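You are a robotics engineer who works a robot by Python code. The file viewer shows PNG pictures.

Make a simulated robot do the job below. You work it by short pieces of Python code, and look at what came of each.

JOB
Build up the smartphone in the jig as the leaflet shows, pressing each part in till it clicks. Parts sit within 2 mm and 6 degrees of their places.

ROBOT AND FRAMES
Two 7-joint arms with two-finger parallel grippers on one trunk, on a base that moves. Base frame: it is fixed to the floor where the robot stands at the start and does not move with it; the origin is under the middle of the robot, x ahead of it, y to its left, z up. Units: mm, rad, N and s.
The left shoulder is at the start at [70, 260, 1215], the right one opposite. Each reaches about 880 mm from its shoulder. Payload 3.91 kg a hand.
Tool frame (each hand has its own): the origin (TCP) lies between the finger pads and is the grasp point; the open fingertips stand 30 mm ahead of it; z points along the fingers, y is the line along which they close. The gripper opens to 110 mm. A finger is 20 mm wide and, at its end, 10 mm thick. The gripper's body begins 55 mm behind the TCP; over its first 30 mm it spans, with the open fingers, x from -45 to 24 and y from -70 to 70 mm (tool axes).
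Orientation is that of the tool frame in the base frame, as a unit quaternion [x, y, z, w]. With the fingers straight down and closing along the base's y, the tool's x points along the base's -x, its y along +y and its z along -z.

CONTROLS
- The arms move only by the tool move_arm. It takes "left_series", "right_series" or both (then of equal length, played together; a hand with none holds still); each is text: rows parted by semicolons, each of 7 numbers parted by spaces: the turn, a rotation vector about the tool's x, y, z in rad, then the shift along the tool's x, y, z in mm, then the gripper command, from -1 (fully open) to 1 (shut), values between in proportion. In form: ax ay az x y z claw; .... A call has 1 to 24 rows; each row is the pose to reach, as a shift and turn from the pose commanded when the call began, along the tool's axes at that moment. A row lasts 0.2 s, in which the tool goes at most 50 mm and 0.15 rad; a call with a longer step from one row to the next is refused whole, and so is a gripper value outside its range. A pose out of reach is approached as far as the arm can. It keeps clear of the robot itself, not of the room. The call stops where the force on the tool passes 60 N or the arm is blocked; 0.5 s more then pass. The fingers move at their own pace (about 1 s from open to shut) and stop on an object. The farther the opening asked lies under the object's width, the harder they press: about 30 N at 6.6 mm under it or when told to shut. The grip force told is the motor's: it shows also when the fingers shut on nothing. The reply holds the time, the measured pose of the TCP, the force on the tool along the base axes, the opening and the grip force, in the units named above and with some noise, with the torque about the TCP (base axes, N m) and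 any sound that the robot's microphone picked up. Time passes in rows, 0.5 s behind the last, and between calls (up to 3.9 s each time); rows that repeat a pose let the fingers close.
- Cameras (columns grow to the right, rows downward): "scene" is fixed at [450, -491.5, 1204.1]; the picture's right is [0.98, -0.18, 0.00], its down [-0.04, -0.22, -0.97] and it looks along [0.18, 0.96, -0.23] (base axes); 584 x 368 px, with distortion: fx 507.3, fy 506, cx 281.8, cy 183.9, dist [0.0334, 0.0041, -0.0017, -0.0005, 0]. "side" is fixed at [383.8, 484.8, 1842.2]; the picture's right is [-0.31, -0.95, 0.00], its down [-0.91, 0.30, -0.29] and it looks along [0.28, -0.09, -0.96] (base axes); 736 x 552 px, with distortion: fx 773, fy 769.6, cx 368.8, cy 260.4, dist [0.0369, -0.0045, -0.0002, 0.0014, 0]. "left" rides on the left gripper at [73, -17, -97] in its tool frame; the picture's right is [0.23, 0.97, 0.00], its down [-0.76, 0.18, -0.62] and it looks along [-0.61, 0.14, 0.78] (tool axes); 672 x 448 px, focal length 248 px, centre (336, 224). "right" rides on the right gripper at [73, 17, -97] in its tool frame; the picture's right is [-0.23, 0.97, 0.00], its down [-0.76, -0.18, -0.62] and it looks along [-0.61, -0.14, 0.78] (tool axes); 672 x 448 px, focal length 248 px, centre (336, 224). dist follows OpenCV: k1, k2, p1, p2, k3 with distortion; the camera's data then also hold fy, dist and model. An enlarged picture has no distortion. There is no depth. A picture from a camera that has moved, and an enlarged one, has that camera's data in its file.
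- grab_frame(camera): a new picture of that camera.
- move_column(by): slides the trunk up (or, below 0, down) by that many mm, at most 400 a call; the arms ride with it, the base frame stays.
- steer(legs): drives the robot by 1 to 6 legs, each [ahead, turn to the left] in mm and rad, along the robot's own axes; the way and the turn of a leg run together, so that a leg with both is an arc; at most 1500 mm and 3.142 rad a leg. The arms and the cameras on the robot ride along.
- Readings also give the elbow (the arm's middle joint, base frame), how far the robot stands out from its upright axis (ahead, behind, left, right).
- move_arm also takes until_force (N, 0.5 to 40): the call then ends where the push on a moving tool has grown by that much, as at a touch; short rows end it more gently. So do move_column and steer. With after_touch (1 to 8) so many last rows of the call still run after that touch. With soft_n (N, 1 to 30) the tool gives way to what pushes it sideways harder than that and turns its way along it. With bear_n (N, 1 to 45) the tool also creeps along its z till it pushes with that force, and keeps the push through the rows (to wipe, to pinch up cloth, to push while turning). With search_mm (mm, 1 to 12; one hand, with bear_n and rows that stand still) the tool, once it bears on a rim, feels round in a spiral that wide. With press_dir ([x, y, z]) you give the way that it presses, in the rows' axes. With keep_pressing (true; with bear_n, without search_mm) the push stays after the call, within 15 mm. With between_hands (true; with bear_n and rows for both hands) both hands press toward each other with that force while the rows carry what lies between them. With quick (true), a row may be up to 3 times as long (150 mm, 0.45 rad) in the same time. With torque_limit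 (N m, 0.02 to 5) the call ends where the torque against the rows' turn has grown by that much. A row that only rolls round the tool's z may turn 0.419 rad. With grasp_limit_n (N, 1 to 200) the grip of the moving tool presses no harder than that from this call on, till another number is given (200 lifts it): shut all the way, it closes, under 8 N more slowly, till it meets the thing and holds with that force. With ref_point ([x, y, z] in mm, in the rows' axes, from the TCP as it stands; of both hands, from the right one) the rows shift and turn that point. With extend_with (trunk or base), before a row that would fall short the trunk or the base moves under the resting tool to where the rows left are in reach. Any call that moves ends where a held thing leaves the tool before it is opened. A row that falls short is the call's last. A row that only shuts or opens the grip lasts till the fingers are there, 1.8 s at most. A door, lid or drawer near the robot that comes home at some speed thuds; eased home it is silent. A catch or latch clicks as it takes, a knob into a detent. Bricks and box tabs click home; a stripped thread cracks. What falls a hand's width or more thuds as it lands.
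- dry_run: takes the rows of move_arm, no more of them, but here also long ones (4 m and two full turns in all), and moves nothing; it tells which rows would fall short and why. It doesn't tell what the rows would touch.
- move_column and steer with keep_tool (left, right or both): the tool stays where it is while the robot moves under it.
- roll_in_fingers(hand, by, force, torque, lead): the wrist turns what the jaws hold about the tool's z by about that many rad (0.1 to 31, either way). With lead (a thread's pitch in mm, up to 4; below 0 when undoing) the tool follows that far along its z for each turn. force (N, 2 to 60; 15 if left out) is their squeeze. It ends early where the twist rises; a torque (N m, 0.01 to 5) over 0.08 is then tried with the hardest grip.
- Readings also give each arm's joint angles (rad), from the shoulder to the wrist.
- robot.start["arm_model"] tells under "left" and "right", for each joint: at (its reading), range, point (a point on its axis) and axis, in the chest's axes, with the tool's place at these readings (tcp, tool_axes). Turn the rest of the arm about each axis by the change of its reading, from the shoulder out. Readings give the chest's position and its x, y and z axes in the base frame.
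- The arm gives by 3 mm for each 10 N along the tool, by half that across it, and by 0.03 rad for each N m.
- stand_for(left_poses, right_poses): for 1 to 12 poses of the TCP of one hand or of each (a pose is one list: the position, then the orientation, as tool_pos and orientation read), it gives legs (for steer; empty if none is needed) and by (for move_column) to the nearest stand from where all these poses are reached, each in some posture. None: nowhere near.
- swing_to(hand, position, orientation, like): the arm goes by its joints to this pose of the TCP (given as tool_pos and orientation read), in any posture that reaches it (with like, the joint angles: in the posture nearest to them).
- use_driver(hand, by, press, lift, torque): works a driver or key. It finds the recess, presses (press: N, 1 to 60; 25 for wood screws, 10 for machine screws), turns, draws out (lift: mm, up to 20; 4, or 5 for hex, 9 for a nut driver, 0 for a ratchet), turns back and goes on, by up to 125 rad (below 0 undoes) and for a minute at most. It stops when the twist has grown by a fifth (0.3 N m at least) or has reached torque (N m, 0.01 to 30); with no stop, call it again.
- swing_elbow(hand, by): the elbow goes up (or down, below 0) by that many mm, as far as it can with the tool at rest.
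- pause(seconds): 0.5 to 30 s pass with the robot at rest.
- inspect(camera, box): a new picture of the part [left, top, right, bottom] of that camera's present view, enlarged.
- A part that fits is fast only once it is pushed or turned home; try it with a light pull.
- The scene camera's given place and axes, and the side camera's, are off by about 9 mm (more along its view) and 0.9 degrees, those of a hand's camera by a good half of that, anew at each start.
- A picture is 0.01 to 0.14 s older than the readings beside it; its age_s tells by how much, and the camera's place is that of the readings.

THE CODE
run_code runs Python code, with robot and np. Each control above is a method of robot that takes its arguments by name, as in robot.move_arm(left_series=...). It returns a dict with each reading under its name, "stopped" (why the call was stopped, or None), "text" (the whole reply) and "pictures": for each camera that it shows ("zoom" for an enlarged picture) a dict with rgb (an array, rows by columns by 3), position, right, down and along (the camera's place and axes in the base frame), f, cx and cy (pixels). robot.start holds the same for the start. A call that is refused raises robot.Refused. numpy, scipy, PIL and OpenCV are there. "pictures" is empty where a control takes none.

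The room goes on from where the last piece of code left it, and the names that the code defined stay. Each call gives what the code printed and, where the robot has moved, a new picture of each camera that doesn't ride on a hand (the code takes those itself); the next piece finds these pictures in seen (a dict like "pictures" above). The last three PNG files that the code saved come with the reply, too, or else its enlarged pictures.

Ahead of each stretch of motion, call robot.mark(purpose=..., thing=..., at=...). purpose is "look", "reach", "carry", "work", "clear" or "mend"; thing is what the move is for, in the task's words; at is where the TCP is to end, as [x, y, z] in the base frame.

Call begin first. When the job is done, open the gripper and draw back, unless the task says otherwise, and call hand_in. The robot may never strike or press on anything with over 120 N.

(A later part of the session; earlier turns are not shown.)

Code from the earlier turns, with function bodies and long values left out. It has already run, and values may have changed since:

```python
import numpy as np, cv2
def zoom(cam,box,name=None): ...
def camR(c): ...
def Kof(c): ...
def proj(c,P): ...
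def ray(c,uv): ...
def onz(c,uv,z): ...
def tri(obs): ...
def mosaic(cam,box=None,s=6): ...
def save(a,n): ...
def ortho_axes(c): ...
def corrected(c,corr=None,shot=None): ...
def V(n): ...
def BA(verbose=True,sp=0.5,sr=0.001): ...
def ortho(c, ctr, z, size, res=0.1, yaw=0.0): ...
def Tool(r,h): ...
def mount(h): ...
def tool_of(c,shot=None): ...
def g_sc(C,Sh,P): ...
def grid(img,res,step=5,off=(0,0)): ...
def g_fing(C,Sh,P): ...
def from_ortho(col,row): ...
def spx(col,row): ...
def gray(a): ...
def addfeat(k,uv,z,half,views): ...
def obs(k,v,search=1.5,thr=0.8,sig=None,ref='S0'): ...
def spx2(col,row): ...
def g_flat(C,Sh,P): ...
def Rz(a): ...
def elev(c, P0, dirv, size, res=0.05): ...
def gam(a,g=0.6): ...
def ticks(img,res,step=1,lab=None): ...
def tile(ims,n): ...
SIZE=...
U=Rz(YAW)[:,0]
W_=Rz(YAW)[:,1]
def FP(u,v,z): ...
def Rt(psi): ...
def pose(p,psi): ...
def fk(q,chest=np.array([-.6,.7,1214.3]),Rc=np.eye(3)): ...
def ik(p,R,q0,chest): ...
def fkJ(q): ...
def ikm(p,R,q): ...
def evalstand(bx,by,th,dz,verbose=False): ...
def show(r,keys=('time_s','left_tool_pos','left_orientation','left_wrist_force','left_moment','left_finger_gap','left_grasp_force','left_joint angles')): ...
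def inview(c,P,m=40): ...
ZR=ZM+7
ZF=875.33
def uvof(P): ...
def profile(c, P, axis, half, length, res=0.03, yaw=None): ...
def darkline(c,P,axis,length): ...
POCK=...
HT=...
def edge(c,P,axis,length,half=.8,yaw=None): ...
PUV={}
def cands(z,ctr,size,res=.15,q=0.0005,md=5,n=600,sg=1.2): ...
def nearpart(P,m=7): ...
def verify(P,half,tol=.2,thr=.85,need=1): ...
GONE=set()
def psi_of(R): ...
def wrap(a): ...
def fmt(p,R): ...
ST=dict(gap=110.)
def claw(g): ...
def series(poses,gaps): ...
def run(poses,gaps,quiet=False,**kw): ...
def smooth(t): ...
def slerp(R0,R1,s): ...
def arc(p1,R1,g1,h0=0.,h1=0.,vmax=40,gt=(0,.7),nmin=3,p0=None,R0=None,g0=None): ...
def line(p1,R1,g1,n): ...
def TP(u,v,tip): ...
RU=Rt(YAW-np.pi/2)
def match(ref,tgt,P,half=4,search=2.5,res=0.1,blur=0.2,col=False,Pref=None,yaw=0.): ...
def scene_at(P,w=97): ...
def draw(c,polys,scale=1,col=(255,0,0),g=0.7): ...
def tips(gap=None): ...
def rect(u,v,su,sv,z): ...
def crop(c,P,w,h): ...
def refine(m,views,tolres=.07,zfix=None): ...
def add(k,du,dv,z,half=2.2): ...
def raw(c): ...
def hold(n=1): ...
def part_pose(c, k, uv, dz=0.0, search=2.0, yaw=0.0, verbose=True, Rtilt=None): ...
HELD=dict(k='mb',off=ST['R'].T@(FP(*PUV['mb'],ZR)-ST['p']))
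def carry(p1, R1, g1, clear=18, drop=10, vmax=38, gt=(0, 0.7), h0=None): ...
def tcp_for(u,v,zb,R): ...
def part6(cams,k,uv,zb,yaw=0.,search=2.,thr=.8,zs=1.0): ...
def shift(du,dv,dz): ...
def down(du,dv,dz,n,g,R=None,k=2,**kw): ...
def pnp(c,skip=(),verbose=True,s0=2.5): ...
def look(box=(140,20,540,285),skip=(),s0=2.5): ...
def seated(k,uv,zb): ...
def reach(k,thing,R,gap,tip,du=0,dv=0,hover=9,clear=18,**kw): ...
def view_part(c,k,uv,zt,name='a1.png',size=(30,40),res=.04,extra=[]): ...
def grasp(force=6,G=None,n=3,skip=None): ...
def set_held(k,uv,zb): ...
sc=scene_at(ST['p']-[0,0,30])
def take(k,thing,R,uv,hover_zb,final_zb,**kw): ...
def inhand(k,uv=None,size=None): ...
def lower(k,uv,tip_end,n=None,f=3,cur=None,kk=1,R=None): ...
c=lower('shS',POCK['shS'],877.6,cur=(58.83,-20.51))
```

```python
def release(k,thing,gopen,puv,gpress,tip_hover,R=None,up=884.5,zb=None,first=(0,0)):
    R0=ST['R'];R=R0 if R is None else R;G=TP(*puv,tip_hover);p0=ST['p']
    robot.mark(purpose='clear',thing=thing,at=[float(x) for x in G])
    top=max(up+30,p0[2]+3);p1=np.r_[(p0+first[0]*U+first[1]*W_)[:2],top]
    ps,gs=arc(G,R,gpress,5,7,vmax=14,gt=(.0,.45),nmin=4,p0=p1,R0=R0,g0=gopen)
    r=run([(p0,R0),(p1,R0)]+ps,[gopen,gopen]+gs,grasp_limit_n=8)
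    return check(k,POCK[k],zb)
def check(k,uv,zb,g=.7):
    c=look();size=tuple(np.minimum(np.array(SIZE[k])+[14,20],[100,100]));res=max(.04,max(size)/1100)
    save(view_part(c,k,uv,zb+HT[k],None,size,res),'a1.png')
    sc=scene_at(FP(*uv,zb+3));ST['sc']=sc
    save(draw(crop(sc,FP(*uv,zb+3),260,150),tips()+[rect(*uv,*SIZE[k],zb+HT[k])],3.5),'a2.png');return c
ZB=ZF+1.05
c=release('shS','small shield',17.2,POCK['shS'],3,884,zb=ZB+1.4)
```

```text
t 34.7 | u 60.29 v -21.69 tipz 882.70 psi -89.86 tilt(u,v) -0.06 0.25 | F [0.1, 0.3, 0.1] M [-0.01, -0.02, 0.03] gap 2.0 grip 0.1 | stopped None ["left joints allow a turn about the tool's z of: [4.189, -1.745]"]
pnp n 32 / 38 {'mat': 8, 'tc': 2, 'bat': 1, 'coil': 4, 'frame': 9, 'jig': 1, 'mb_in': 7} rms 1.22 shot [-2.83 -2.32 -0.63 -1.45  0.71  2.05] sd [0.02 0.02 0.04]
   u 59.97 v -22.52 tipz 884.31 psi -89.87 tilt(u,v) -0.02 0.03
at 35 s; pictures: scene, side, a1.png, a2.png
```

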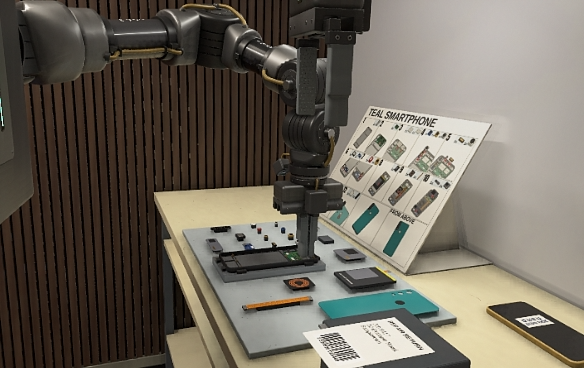

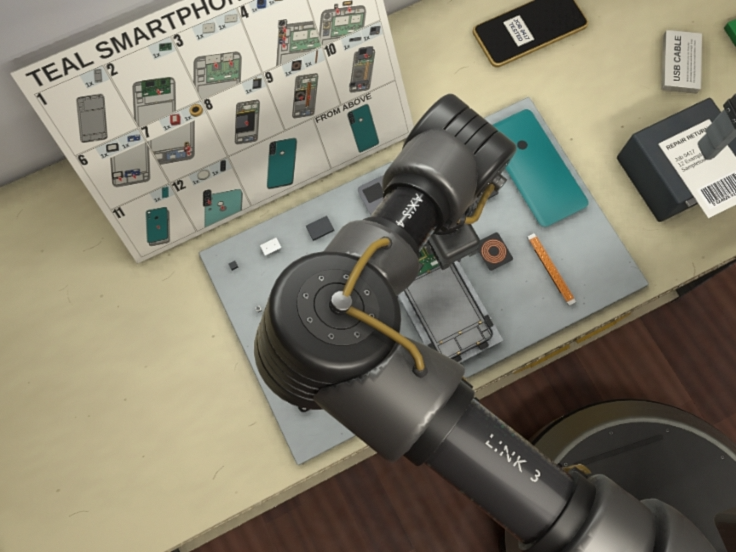

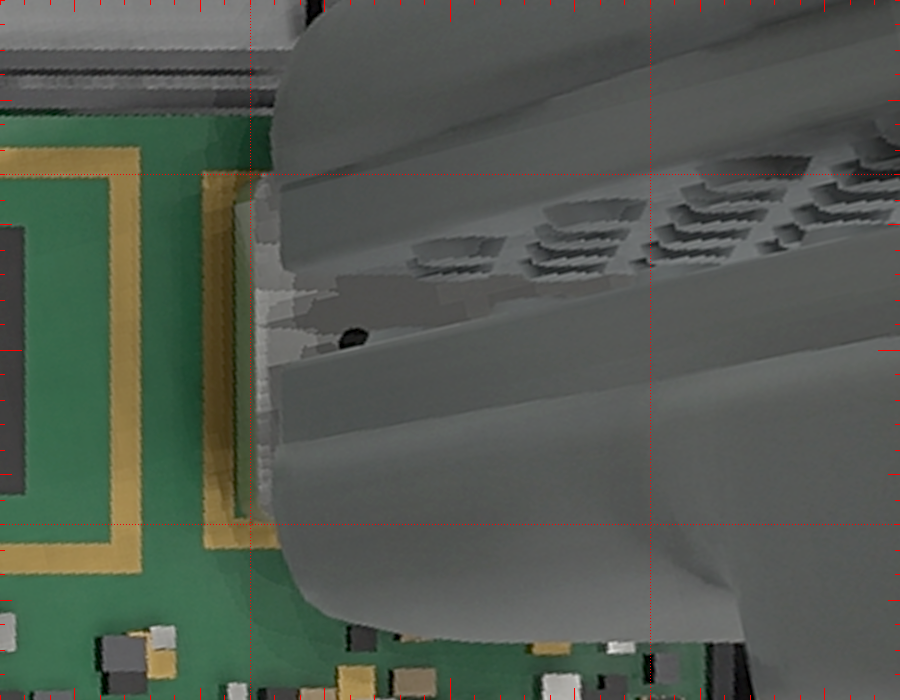

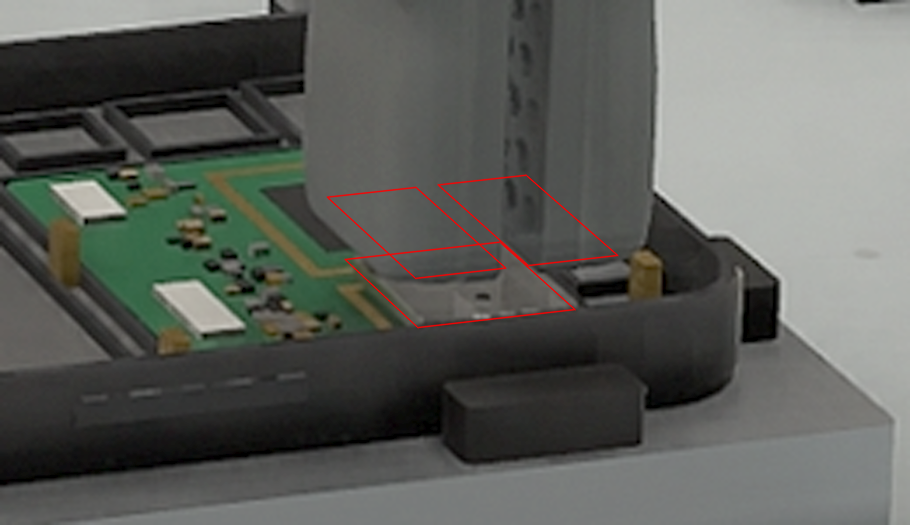

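```python
def press(k,thing,puv,tip_home,zb,f=14,extra=6.,after=True):
    cur=uvof(ST['p']);d=np.asarray(puv)-cur;dz=tip_home-extra-(ST['p'][2]-30)
    robot.mark(purpose='work',thing=thing,at=[float(x) for x in TP(*puv,tip_home)])
    r=down(d[0],d[1],dz,int(np.ceil(-dz/1.8)),ST['gap'],k=1,until_force=f)
    print('SNAP' if 'snap' in r['text'] or 'click' in r['text'] else 'no snap heard')
    return check(k,POCK[k],zb)
c=press('shS','small shield',(59.15,-22.25),879.3,ZB)
```

```text
t 36.9 | u 59.41 v -22.77 tipz 877.30 psi -89.86 tilt(u,v) 0.03 0.32 | F [0.5, 0.6, 3.7] M [0.01, -0.02, -0.02] gap 2.0 grip 0.1 | stopped stopped in row 7 (left hand): the force on the tool changed by as much as was asked; the commanded pose now lies on the row's line, as far along as the tool got ["left joints allow a turn about the tool's z of: [4.189, -1.745]", 'heard: snap, pop', "stopped in row 7 (left hand): the force on the tool changed by as much as was asked; the commanded pose now lies on the row's line, as far along as the tool got"]
SNAP
pnp n 27 / 35 {'mat': 4, 'tc': 2, 'bat': 2, 'coil': 3, 'frame': 11, 'jig': 1, 'mb_in': 4} rms 1.31 shot [-2.6  -1.45  0.05 -0.31  1.62  2.84] sd [0.02 0.02 0.06]
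   u 58.02 v -22.47 tipz 879.15 psi -89.85 tilt(u,v) 0.06 0.09
at 37 s; pictures: scene, side, a1.png, a2.png
```

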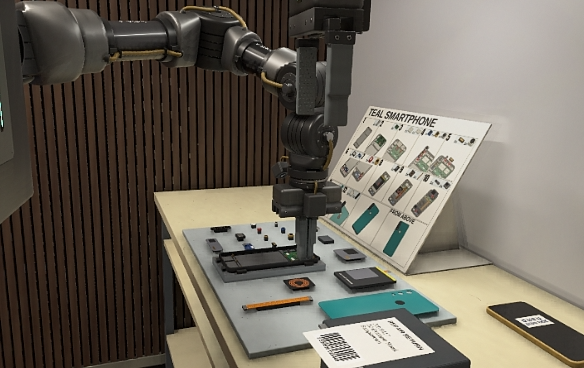

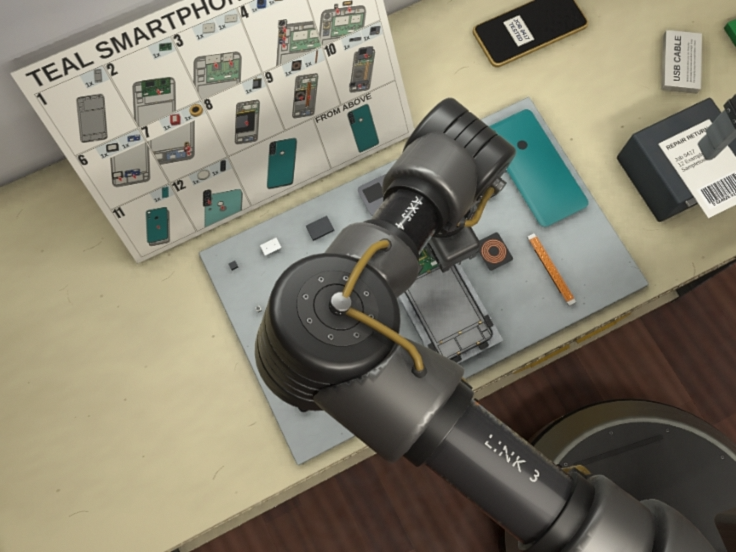

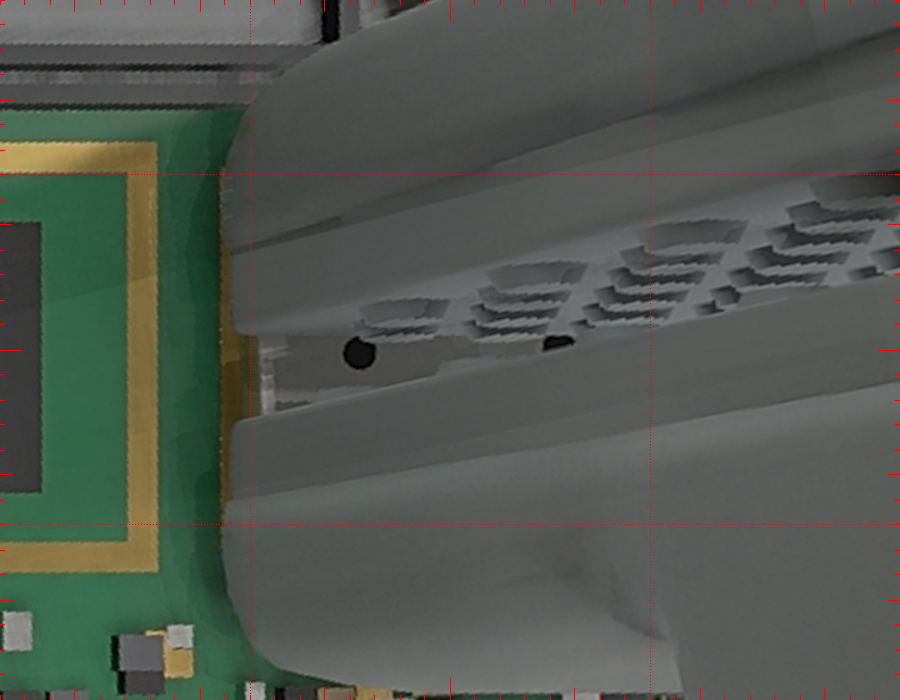

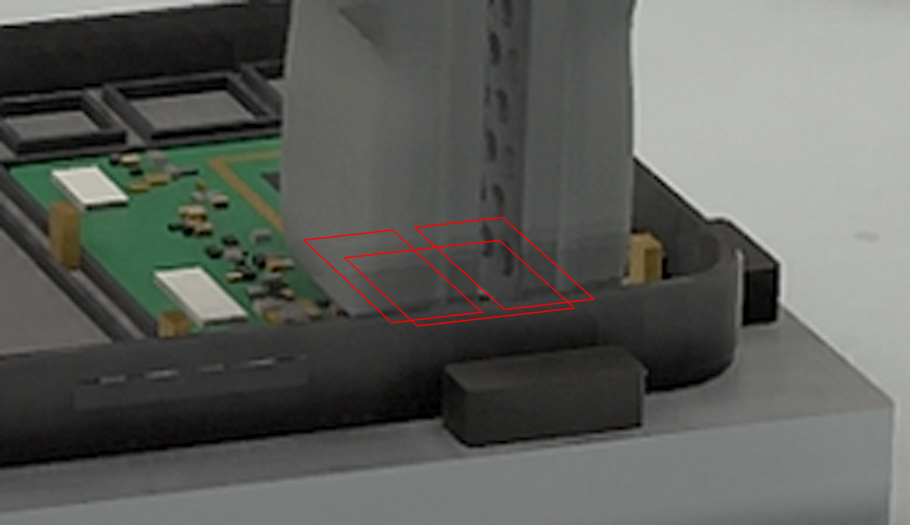

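```python
robot.mark(purpose='clear',thing='small shield',at=[float(x) for x in shift(0,0,9)])
r=run([(shift(0,0,4),ST['R']),(shift(0,0,8),ST['R']),(shift(0,0,10),ST['R'])],[3,22,22],grasp_limit_n=200)
c=check('shS',POCK['shS'],ZB)
c=pnp(raw(c),skip=('mb_in',))
x=part6([c,ST['sc']],'shS',POCK['shS'],ZB+.5);x=part6([c,ST['sc']],'mb',POCK['mb'],ZF+.3)
```

```text
t 37.8 | u 59.90 v -22.85 tipz 885.80 psi -89.86 tilt(u,v) 0.03 0.32 | F [0.3, 0.4, 0.5] M [0.01, -0.01, -0.01] gap 22.2 grip 0.1 | stopped None ["left joints allow a turn about the tool's z of: [4.189, -1.745]"]
pnp n 23 / 33 {'mat': 3, 'tc': 3, 'bat': 2, 'frame': 9, 'jig': 1, 'mb_in': 5} rms 1.31 shot [-2.14 -3.24  0.09 -0.85  0.98  2.22] sd [0.02 0.02 0.06]
   u 58.17 v -22.15 tipz 888.25 psi -89.88 tilt(u,v) 0.10 0.08
pnp n 20 / 27 {'mat': 3, 'tc': 3, 'bat': 2, 'frame': 11, 'jig': 1} rms 1.25 shot [-1.15 -2.78  0.33 -0.87  0.84  2.46] sd [0.02 0.02 0.07]
   u 58.11 v -22.18 tipz 888.41 psi -89.86 tilt(u,v) 0.08 0.14
shS {'left': 2, 'scene': 1} uv [ 59.03 -22.46] zb 876.74 rot about u,v,z [ 0.04 -0.    1.25] rms px 0.51
mb {'left': 6, 'scene': 2} uv [51.03 -8.55] zb 875.34 rot about u,v,z [-0.88 -0.63  0.16] rms px 0.66
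at 38 s; pictures: scene, side, a1.png, a2.png
```

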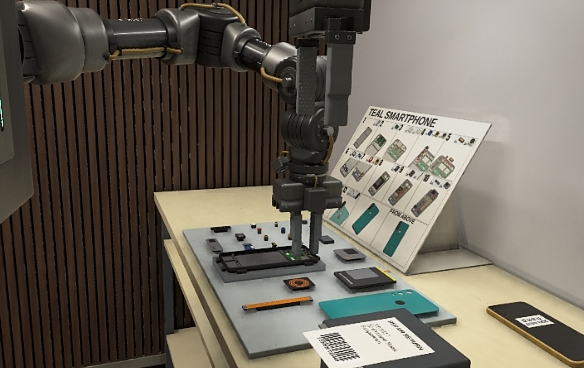

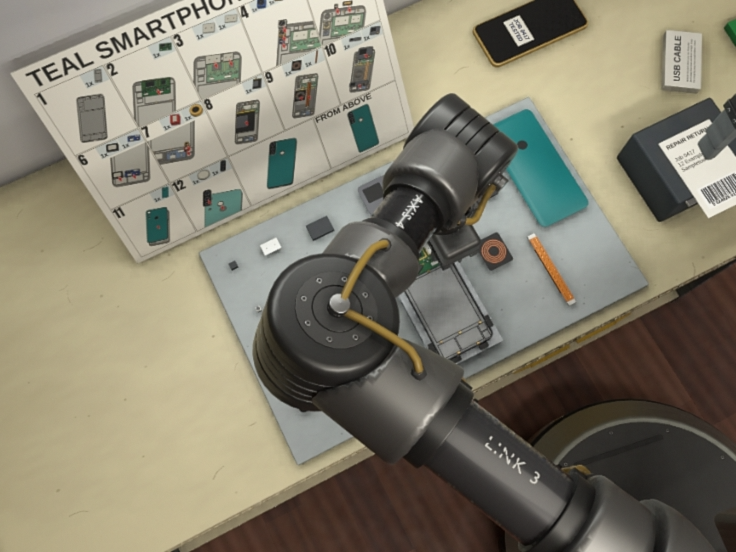

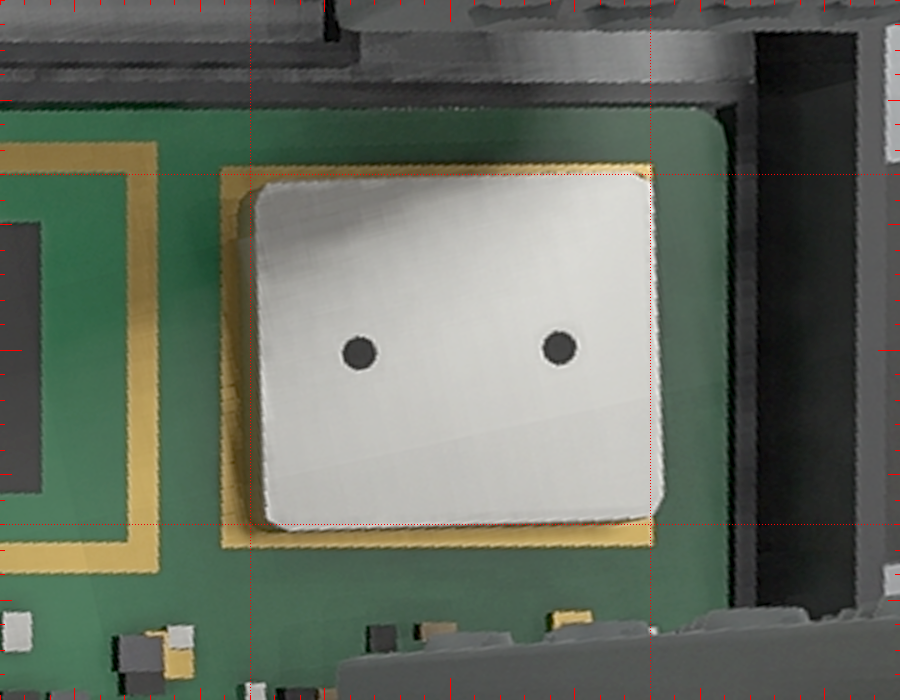

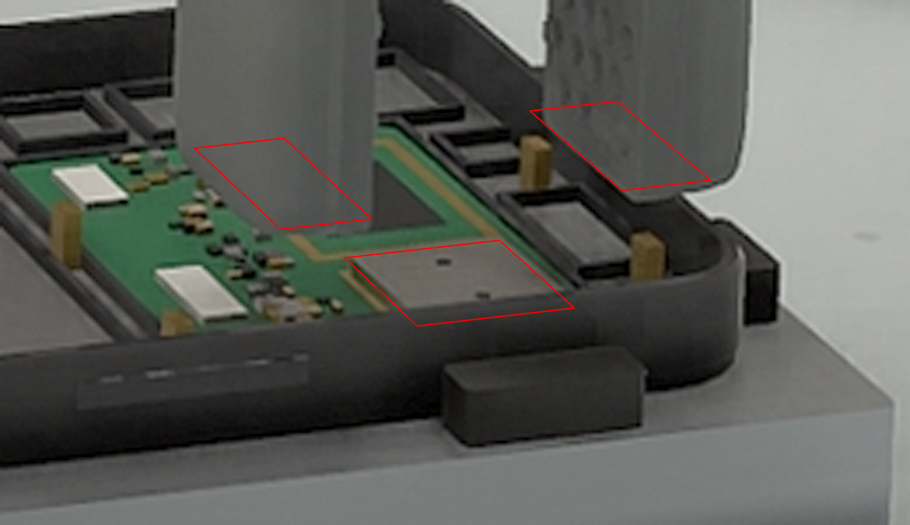

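```python
robot.mark(purpose='reach',thing='small shield',at=[float(x) for x in TP(59.05,-12.15,878)])
R=ST['R']
r=run([(TP(58.6,-17,888),R),(TP(59.05,-12.15,886.5),R),(TP(59.05,-12.15,883.5),R)],[18,18,18])
c=look()
cur=uvof(ST['p']);r=down(59.05-cur[0],-12.15-cur[1],877.8-(ST['p'][2]-30),4,18,k=1,until_force=3)
c=check('shS',POCK['shS'],ZB+.3)
```

```text
t 38.7 | u 61.68 v -13.00 tipz 883.60 psi -89.86 tilt(u,v) 0.03 0.32 | F [0.4, 0.2, -1.5] M [0.03, 0.02, 0.04] gap 18.0 grip 0.2 | stopped None ["left joints allow a turn about the tool's z of: [4.189, -1.745]"]
pnp n 23 / 31 {'mat': 4, 'tc': 3, 'bat': 1, 'frame': 10, 'jig': 1, 'mb_in': 4} rms 1.29 shot [-1.01 -1.78  0.41 -1.32 -0.03  0.77] sd [0.02 0.03 0.07]
   u 59.43 v -12.16 tipz 884.52 psi -89.87 tilt(u,v) 0.06 0.13
t 40.5 | u 59.58 v -13.48 tipz 875.90 psi -89.86 tilt(u,v) -0.06 0.25 | F [-0.7, 0.6, 0.4] M [-0.03, 0.03, 0.01] gap 18.0 grip 0.2 | stopped stopped in row 4 (left hand): the force on the tool changed by as much as was asked; the commanded pose now lies on the row's line, as far along as the tool got ["left joints allow a turn about the tool's z of: [4.189, -1.745]", 'heard: snap', "stopped in row 4 (left hand): the force on the tool changed by as much as was asked; the commanded pose now lies on the row's line, as far along as the tool got"]
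pnp n 23 / 28 {'mat': 3, 'tc': 3, 'bat': 1, 'frame': 10, 'mb_in': 6} rms 1.13 shot [-0.61 -2.83 -1.92 -2.01 -0.14  0.86] sd [0.02 0.03 0.08]
   u 58.63 v -12.52 tipz 878.63 psi -89.89 tilt(u,v) -0.01 0.10
at 40 s; pictures: scene, side, a1.png, a2.png
```

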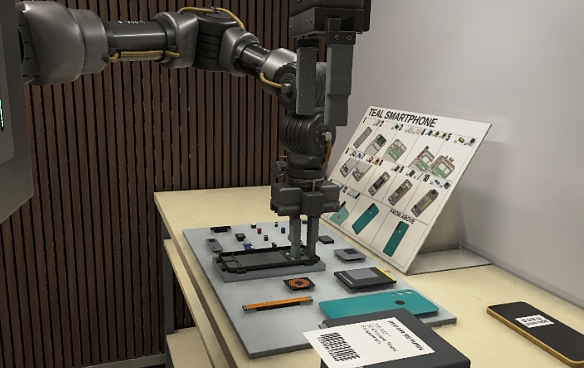

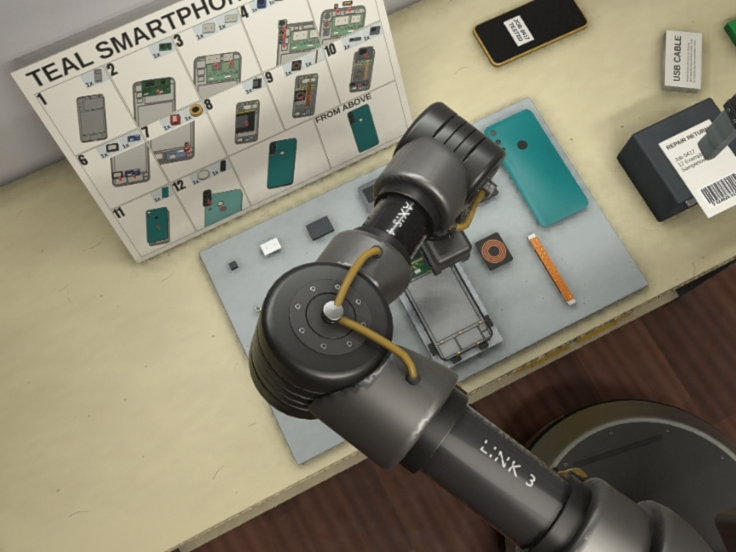

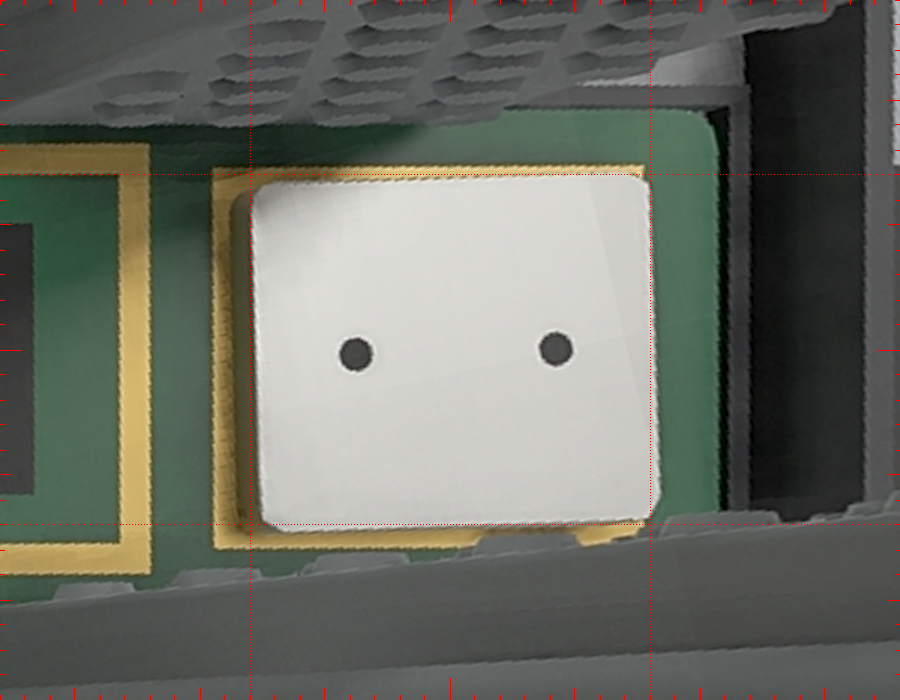

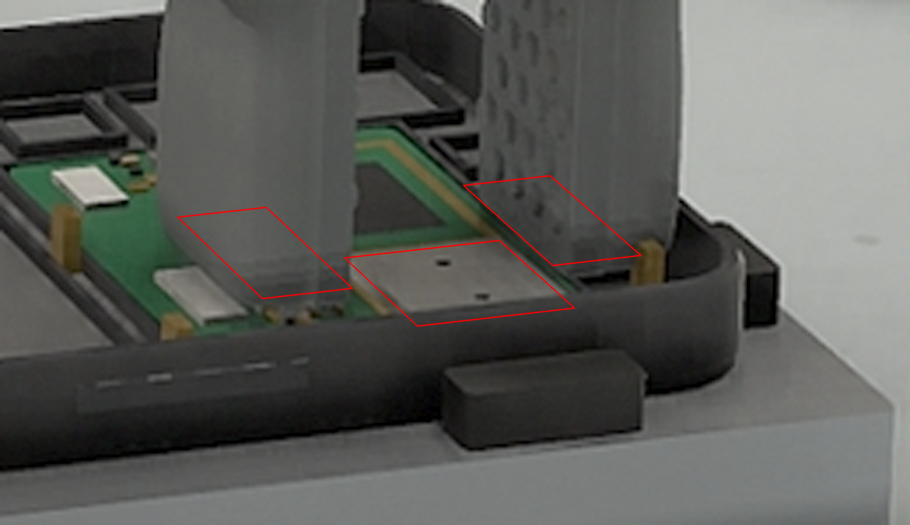

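```python
robot.mark(purpose='work',thing='small shield',at=[float(x) for x in shift(.4,0,.6)])
R=ST['R'];p1=shift(.4,.2,-.4)
r=run([(p1,R),(p1,R)],[18,0],grasp_limit_n=5)
c=look()
p2=shift(0,0,1.2)
r=run([(shift(0,0,.4),R),(shift(0,0,.8),R),(p2,R),(p2,R),(p2,R)],[0]*5)
print(r['text'])
c=check('shS',POCK['shS'],ZB+.3)
```

```text
t 42.0 | u 60.53 v -12.62 tipz 877.40 psi -89.86 tilt(u,v) -0.24 0.10 | F [-0.8, 0.6, 0.3] M [-0.02, -0.02, -0.06] gap 13.7 grip 5.8 | stopped None ["left joints allow a turn about the tool's z of: [4.189, -1.745]", 'heard: pop']
pnp n 23 / 25 {'mat': 4, 'tc': 4, 'bat': 1, 'frame': 10, 'jig': 1, 'mb_in': 3} rms 1.16 shot [-1.04 -1.56 -1.12 -1.21  0.8   1.38] sd [0.02 0.03 0.07]
   u 59.35 v -12.43 tipz 878.00 psi -89.91 tilt(u,v) -0.25 0.00
t 43.1 | u 60.23 v -12.57 tipz 877.30 psi -89.85 tilt(u,v) 0.35 0.30 | F [-0.4, -0.6, -0.3] M [0.0, 0.01, 0.0] gap 13.8 grip 6.5 | stopped None ["left joints allow a turn about the tool's z of: [4.189, -1.745]"]
time_s: 43.1
left_tool_pos: [657.7, 326.2, 907.3]
left_orientation: [0.648, 0.762, 0.004, 0.0]
left_wrist_force: [-0.4, -0.6, -0.3]
left_mean force: [-0.32, -0.09, 0.62]
left_moment: [0.0, 0.01, 0.0]
left_finger_gap: 13.8
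left_grasp_force: 6.5
left_joint angles: [1.721, 0.721, -2.0, 1.751, -1.23, 0.045, 1.173]
left_elbow: [508.6, 490.6, 1249.8]
right_tool_pos: [592.3, 20.4, 1180.3]
right_orientation: [-0.002, 1.0, -0.001, 0.0]
right_wrist_force: [-0.4, -0.3, -0.8]
right_mean force: [-0.12, 0.43, -0.15]
right_moment: [-0.02, -0.02, 0.03]
right_finger_gap: 110.3
right_grasp_force: 0.1
right_joint angles: [2.347, -0.056, -1.899, 1.616, -1.147, 0.757, -3.005]
right_elbow: [483.1, -206.3, 1475.6]
left joints allow a turn about the tool's z of: [4.189, -1.745]
trunk travel left (down, up): [-728.0, 212.0]
robot x, y, heading: [134.2, 0.2, 0.002]
stands out: [580.0, 284.0, 569.0, 323.0]
chest position: [135.9, 0.1, 1217.1]
chest axes: [[1.0, 0.0018, -0.0001], [-0.0018, 1.0, -0.0001], [0.0001, 0.0001, 1.0]]
pnp n 21 / 24 {'mat': 3, 'tc': 3, 'bat': 1, 'frame': 10, 'jig': 1, 'mb_in': 3} rms 1.03 shot [-2.04 -1.39 -0.66 -0.09 -0.42  2.34] sd [0.02 0.03 0.08]
   u 59.07 v -12.44 tipz 878.08 psi -89.90 tilt(u,v) 0.34 0.37
at 43 s; pictures: scene, side, a1.png, a2.png
```

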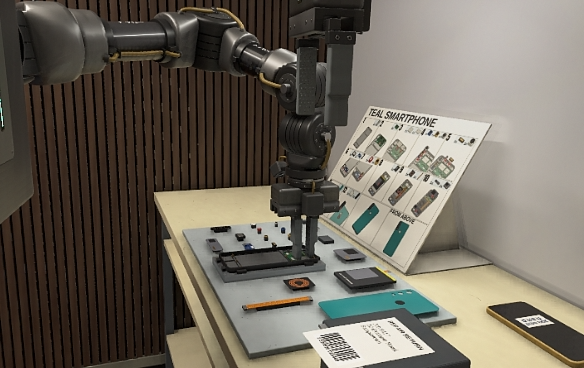

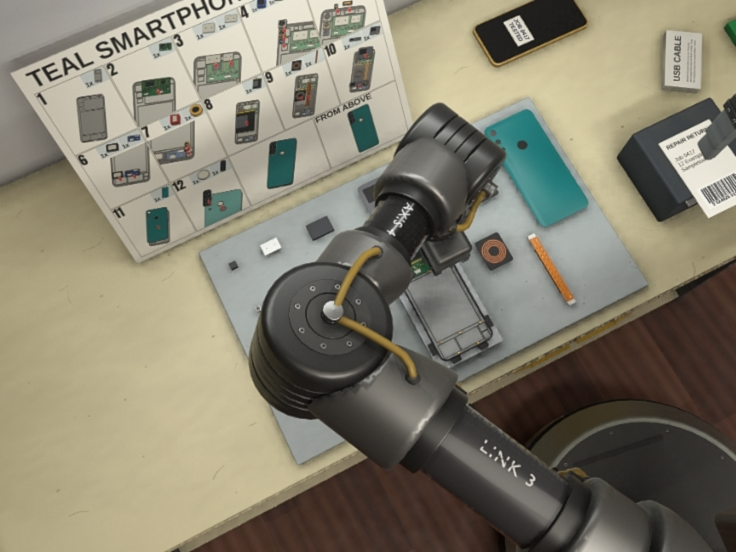

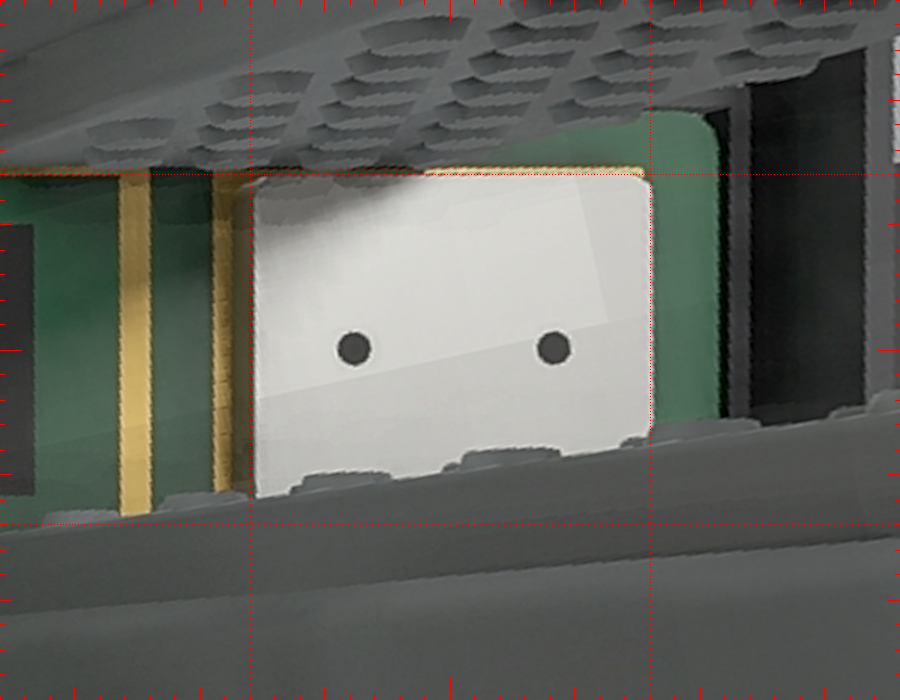

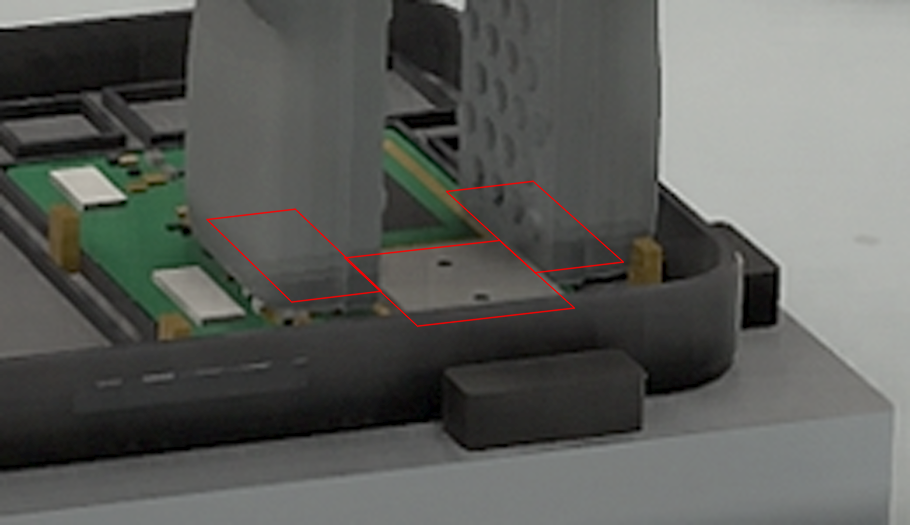

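```python
set_held('shS',(59.2,-22.35),ZB+.3)
robot.mark(purpose='mend',thing='small shield',at=[float(x) for x in shift(0,0,4)])
r=down(0,0,4.5,4,0,until_force=4)
c=inhand('shS',POCK['shS']);x=part6([c,ST['sc']],'shS',uvof(ST['Pb']),ST['Pb'][2]);x=part6([c,ST['sc']],'mb',POCK['mb'],ZF+.1)
```

```text
held {'k': 'shS', 'off': array([-10.11,  -0.07,  31.34])}
t 44.5 | u 60.31 v -11.47 tipz 882.60 psi -89.85 tilt(u,v) 0.35 0.30 | F [0.3, -0.1, -0.1] M [0.0, 0.01, 0.0] gap 13.8 grip 6.0 | stopped None ["left joints allow a turn about the tool's z of: [4.189, -1.745]"]
pnp n 27 / 29 {'mat': 6, 'tc': 4, 'bat': 1, 'coil': 1, 'frame': 10, 'jig': 1, 'mb_in': 4} rms 1.13 shot [-0.87 -1.04 -0.56  0.5   1.73  1.83] sd [0.02 0.02 0.06]
   u 58.60 v -12.29 tipz 883.66 psi -89.88 tilt(u,v) 0.43 0.24
   part by offset [ 58.79 -22.27] zb 882.28 target (59.15, -22.25)
shS {'left': 2, 'scene': 2} uv [ 58.75 -21.86] zb 883.39 rot about u,v,z [-0.15 -0.    0.11] rms px 0.41
mb {'left': 4, 'scene': 4} uv [51.12 -8.41] zb 875.47 rot about u,v,z [-0.64 -0.    0.27] rms px 0.44
at 44 s; pictures: scene, side, a1.png, a2.png
```

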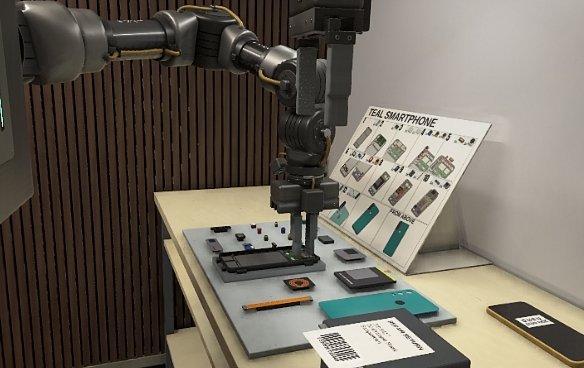

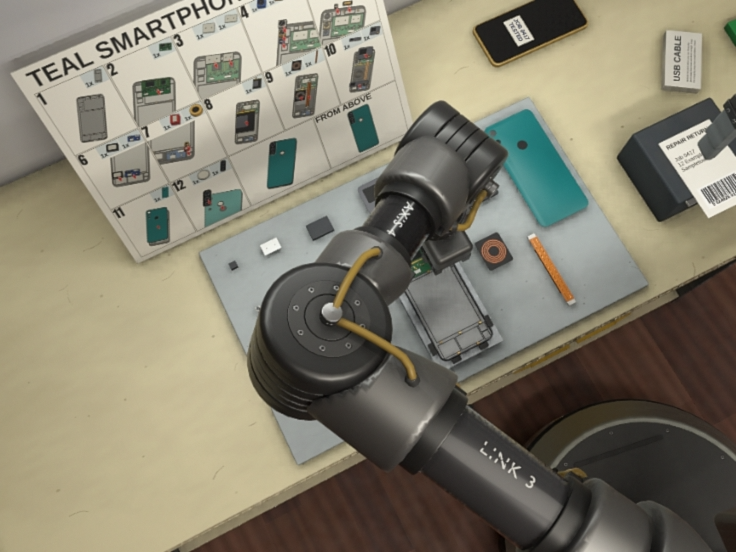

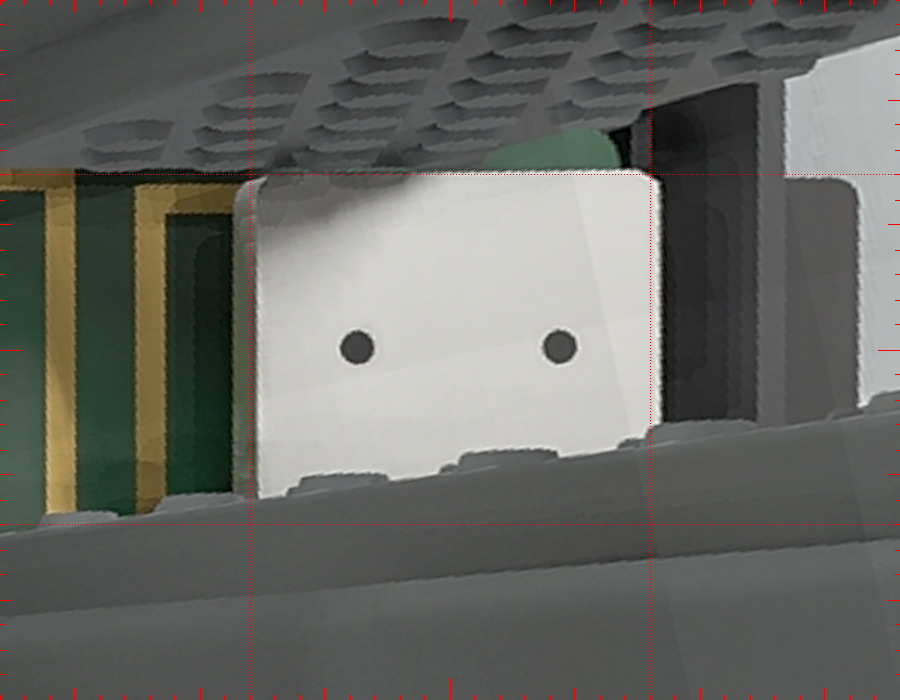

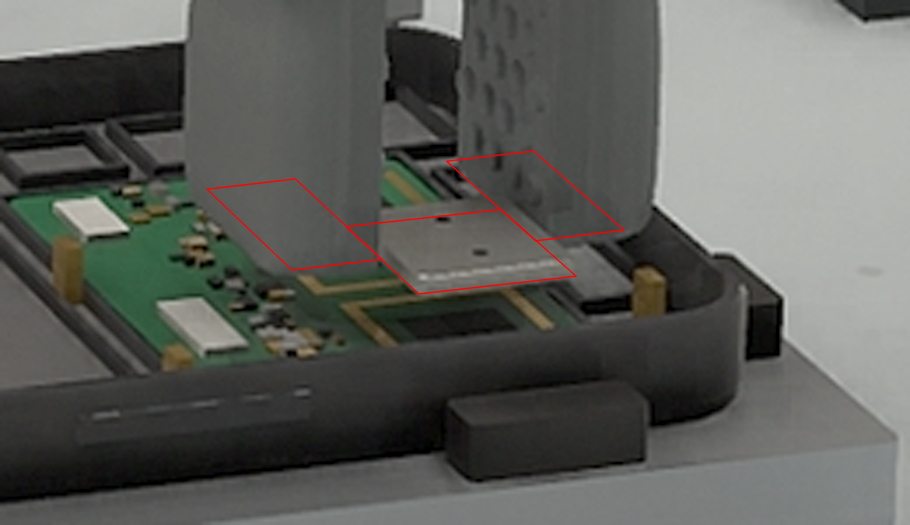

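```python
set_held('shS',(58.75,-21.86),883.39)
robot.mark(purpose='mend',thing='small shield',at=[float(x) for x in tcp_for(*POCK['shS'],877.9,ST['R'])])
c=lower('shS',POCK['shS'],878.0,cur=(58.85,-21.95),f=2.5,n=5)
x=part6([c,ST['sc']],'shS',uvof(ST['Pb']),ST['Pb'][2])
```

```text
held {'k': 'shS', 'off': array([-9.69, -0.1 , 30.23])}
t 45.7 | u 60.12 v -12.65 tipz 876.80 psi -89.85 tilt(u,v) 0.27 0.38 | F [-0.1, -0.3, 1.6] M [-0.02, 0.0, 0.01] gap 13.8 grip 6.5 | stopped None ["left joints allow a turn about the tool's z of: [4.189, -1.745]"]
pnp n 23 / 26 {'mat': 3, 'tc': 4, 'bat': 1, 'frame': 10, 'jig': 1, 'mb_in': 4} rms 0.95 shot [-0.41 -0.53 -0.23 -1.03  0.95  1.83] sd [0.02 0.02 0.06]
   u 59.33 v -12.57 tipz 878.34 psi -89.88 tilt(u,v) 0.39 0.32
   part by offset [ 59.46 -22.1 ] zb 878.07 target (59.15, -22.25)
shS {'left': 2, 'scene': 2} uv [ 59.46 -22.11] zb 878.05 rot about u,v,z [-0.2   0.    0.08] rms px 0.43
at 46 s; pictures: scene, side, a1.png, a2.png
```

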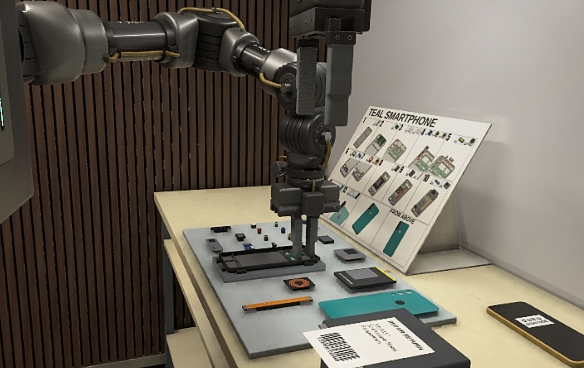

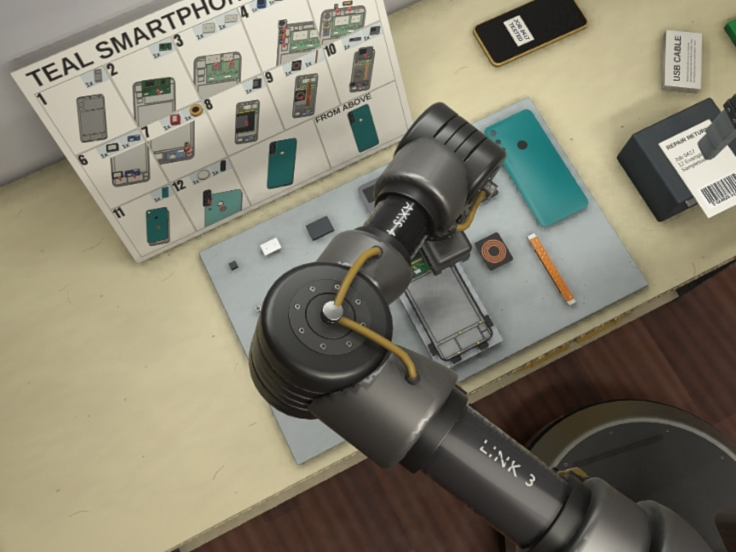

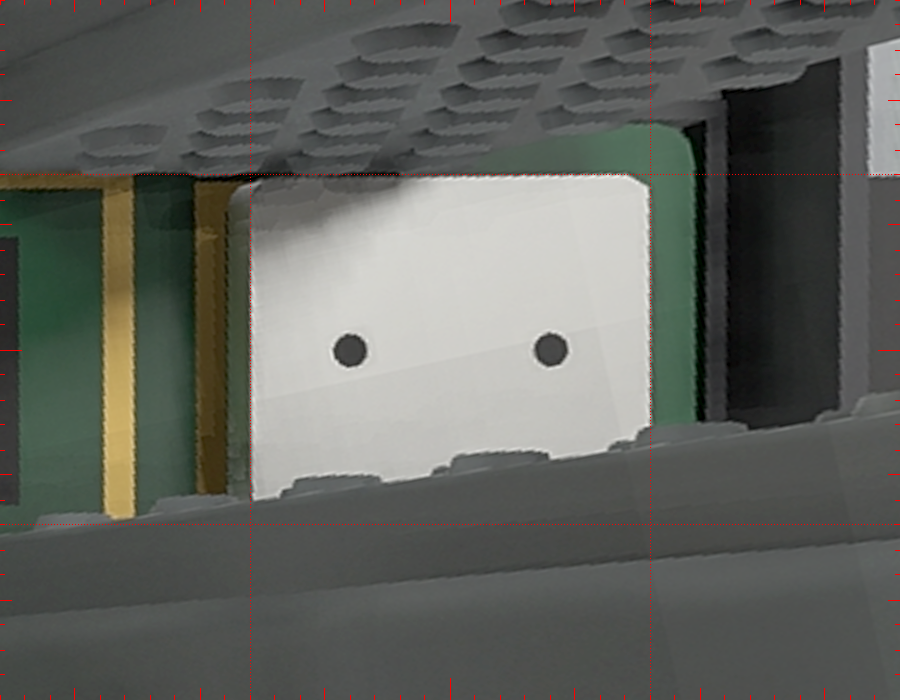

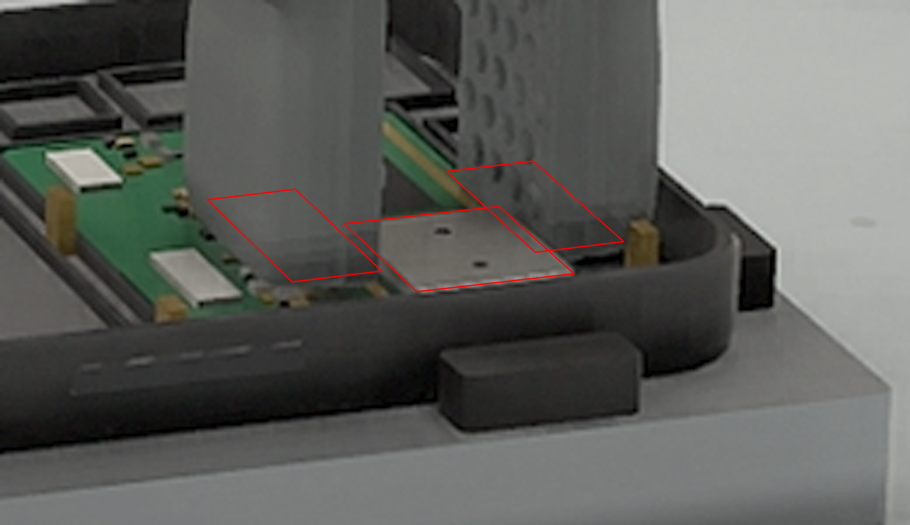

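```python
def press(k,thing,tip_home,zb,f=6,extra=None,step=.7,d=(0,0),chk=True):
    extra=f*.3+1.2 if extra is None else extra
    dz=tip_home-extra-(ST['p'][2]-30)
    robot.mark(purpose='work',thing=thing,at=[float(x) for x in np.r_[ST['p'][:2],tip_home+30]])
    r=down(d[0],d[1],dz,min(24,int(np.ceil(-dz/step))),ST['gap'],k=1,until_force=f)
    print('HEARD',[l for l in r['text'].split('\n') if 'heard' in l])
    if chk: return check(k,POCK[k],zb)
c=release('shS','small shield',17.2,POCK['shS'],3,882.6,zb=ZB+1.7,up=883.5)
c=press('shS','small shield',879.3,ZB+.3)
```

```text
t 47.6 | u 60.18 v -21.77 tipz 880.40 psi -89.86 tilt(u,v) 0.10 0.24 | F [0.7, 0.6, 0.5] M [0.02, -0.02, 0.01] gap 1.9 grip 0.1 | stopped None ["left joints allow a turn about the tool's z of: [4.189, -1.745]"]
pnp n 33 / 36 {'mat': 8, 'tc': 4, 'bat': 1, 'coil': 4, 'frame': 9, 'jig': 1, 'mb_in': 6} rms 1.02 shot [-0.41 -1.39  0.28 -0.96  1.63  1.07] sd [0.02 0.02 0.04]
   u 59.92 v -22.28 tipz 881.51 psi -89.86 tilt(u,v) 0.16 0.25
t 49.5 | u 60.32 v -22.81 tipz 878.60 psi -89.86 tilt(u,v) 0.10 0.24 | F [-0.3, 0.1, 1.7] M [0.01, -0.01, 0.0] gap 1.9 grip 0.1 | stopped stopped in row 7 (left hand): the force on the tool changed by as much as was asked; the commanded pose now lies on the row's line, as far along as the tool got ["left joints allow a turn about the tool's z of: [4.189, -1.745]", "stopped in row 7 (left hand): the force on the tool changed by as much as was asked; the commanded pose now lies on the row's line, as far along as the tool got"]
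HEARD []
pnp n 33 / 36 {'mat': 8, 'tc': 4, 'bat': 1, 'coil': 4, 'frame': 9, 'jig': 1, 'mb_in': 6} rms 1.08 shot [-1.41 -1.33  1.04 -0.25 -0.72  2.05] sd [0.02 0.02 0.04]
   u 60.25 v -22.29 tipz 880.59 psi -89.88 tilt(u,v) 0.17 0.24
at 49 s; pictures: scene, side, a1.png, a2.png
```

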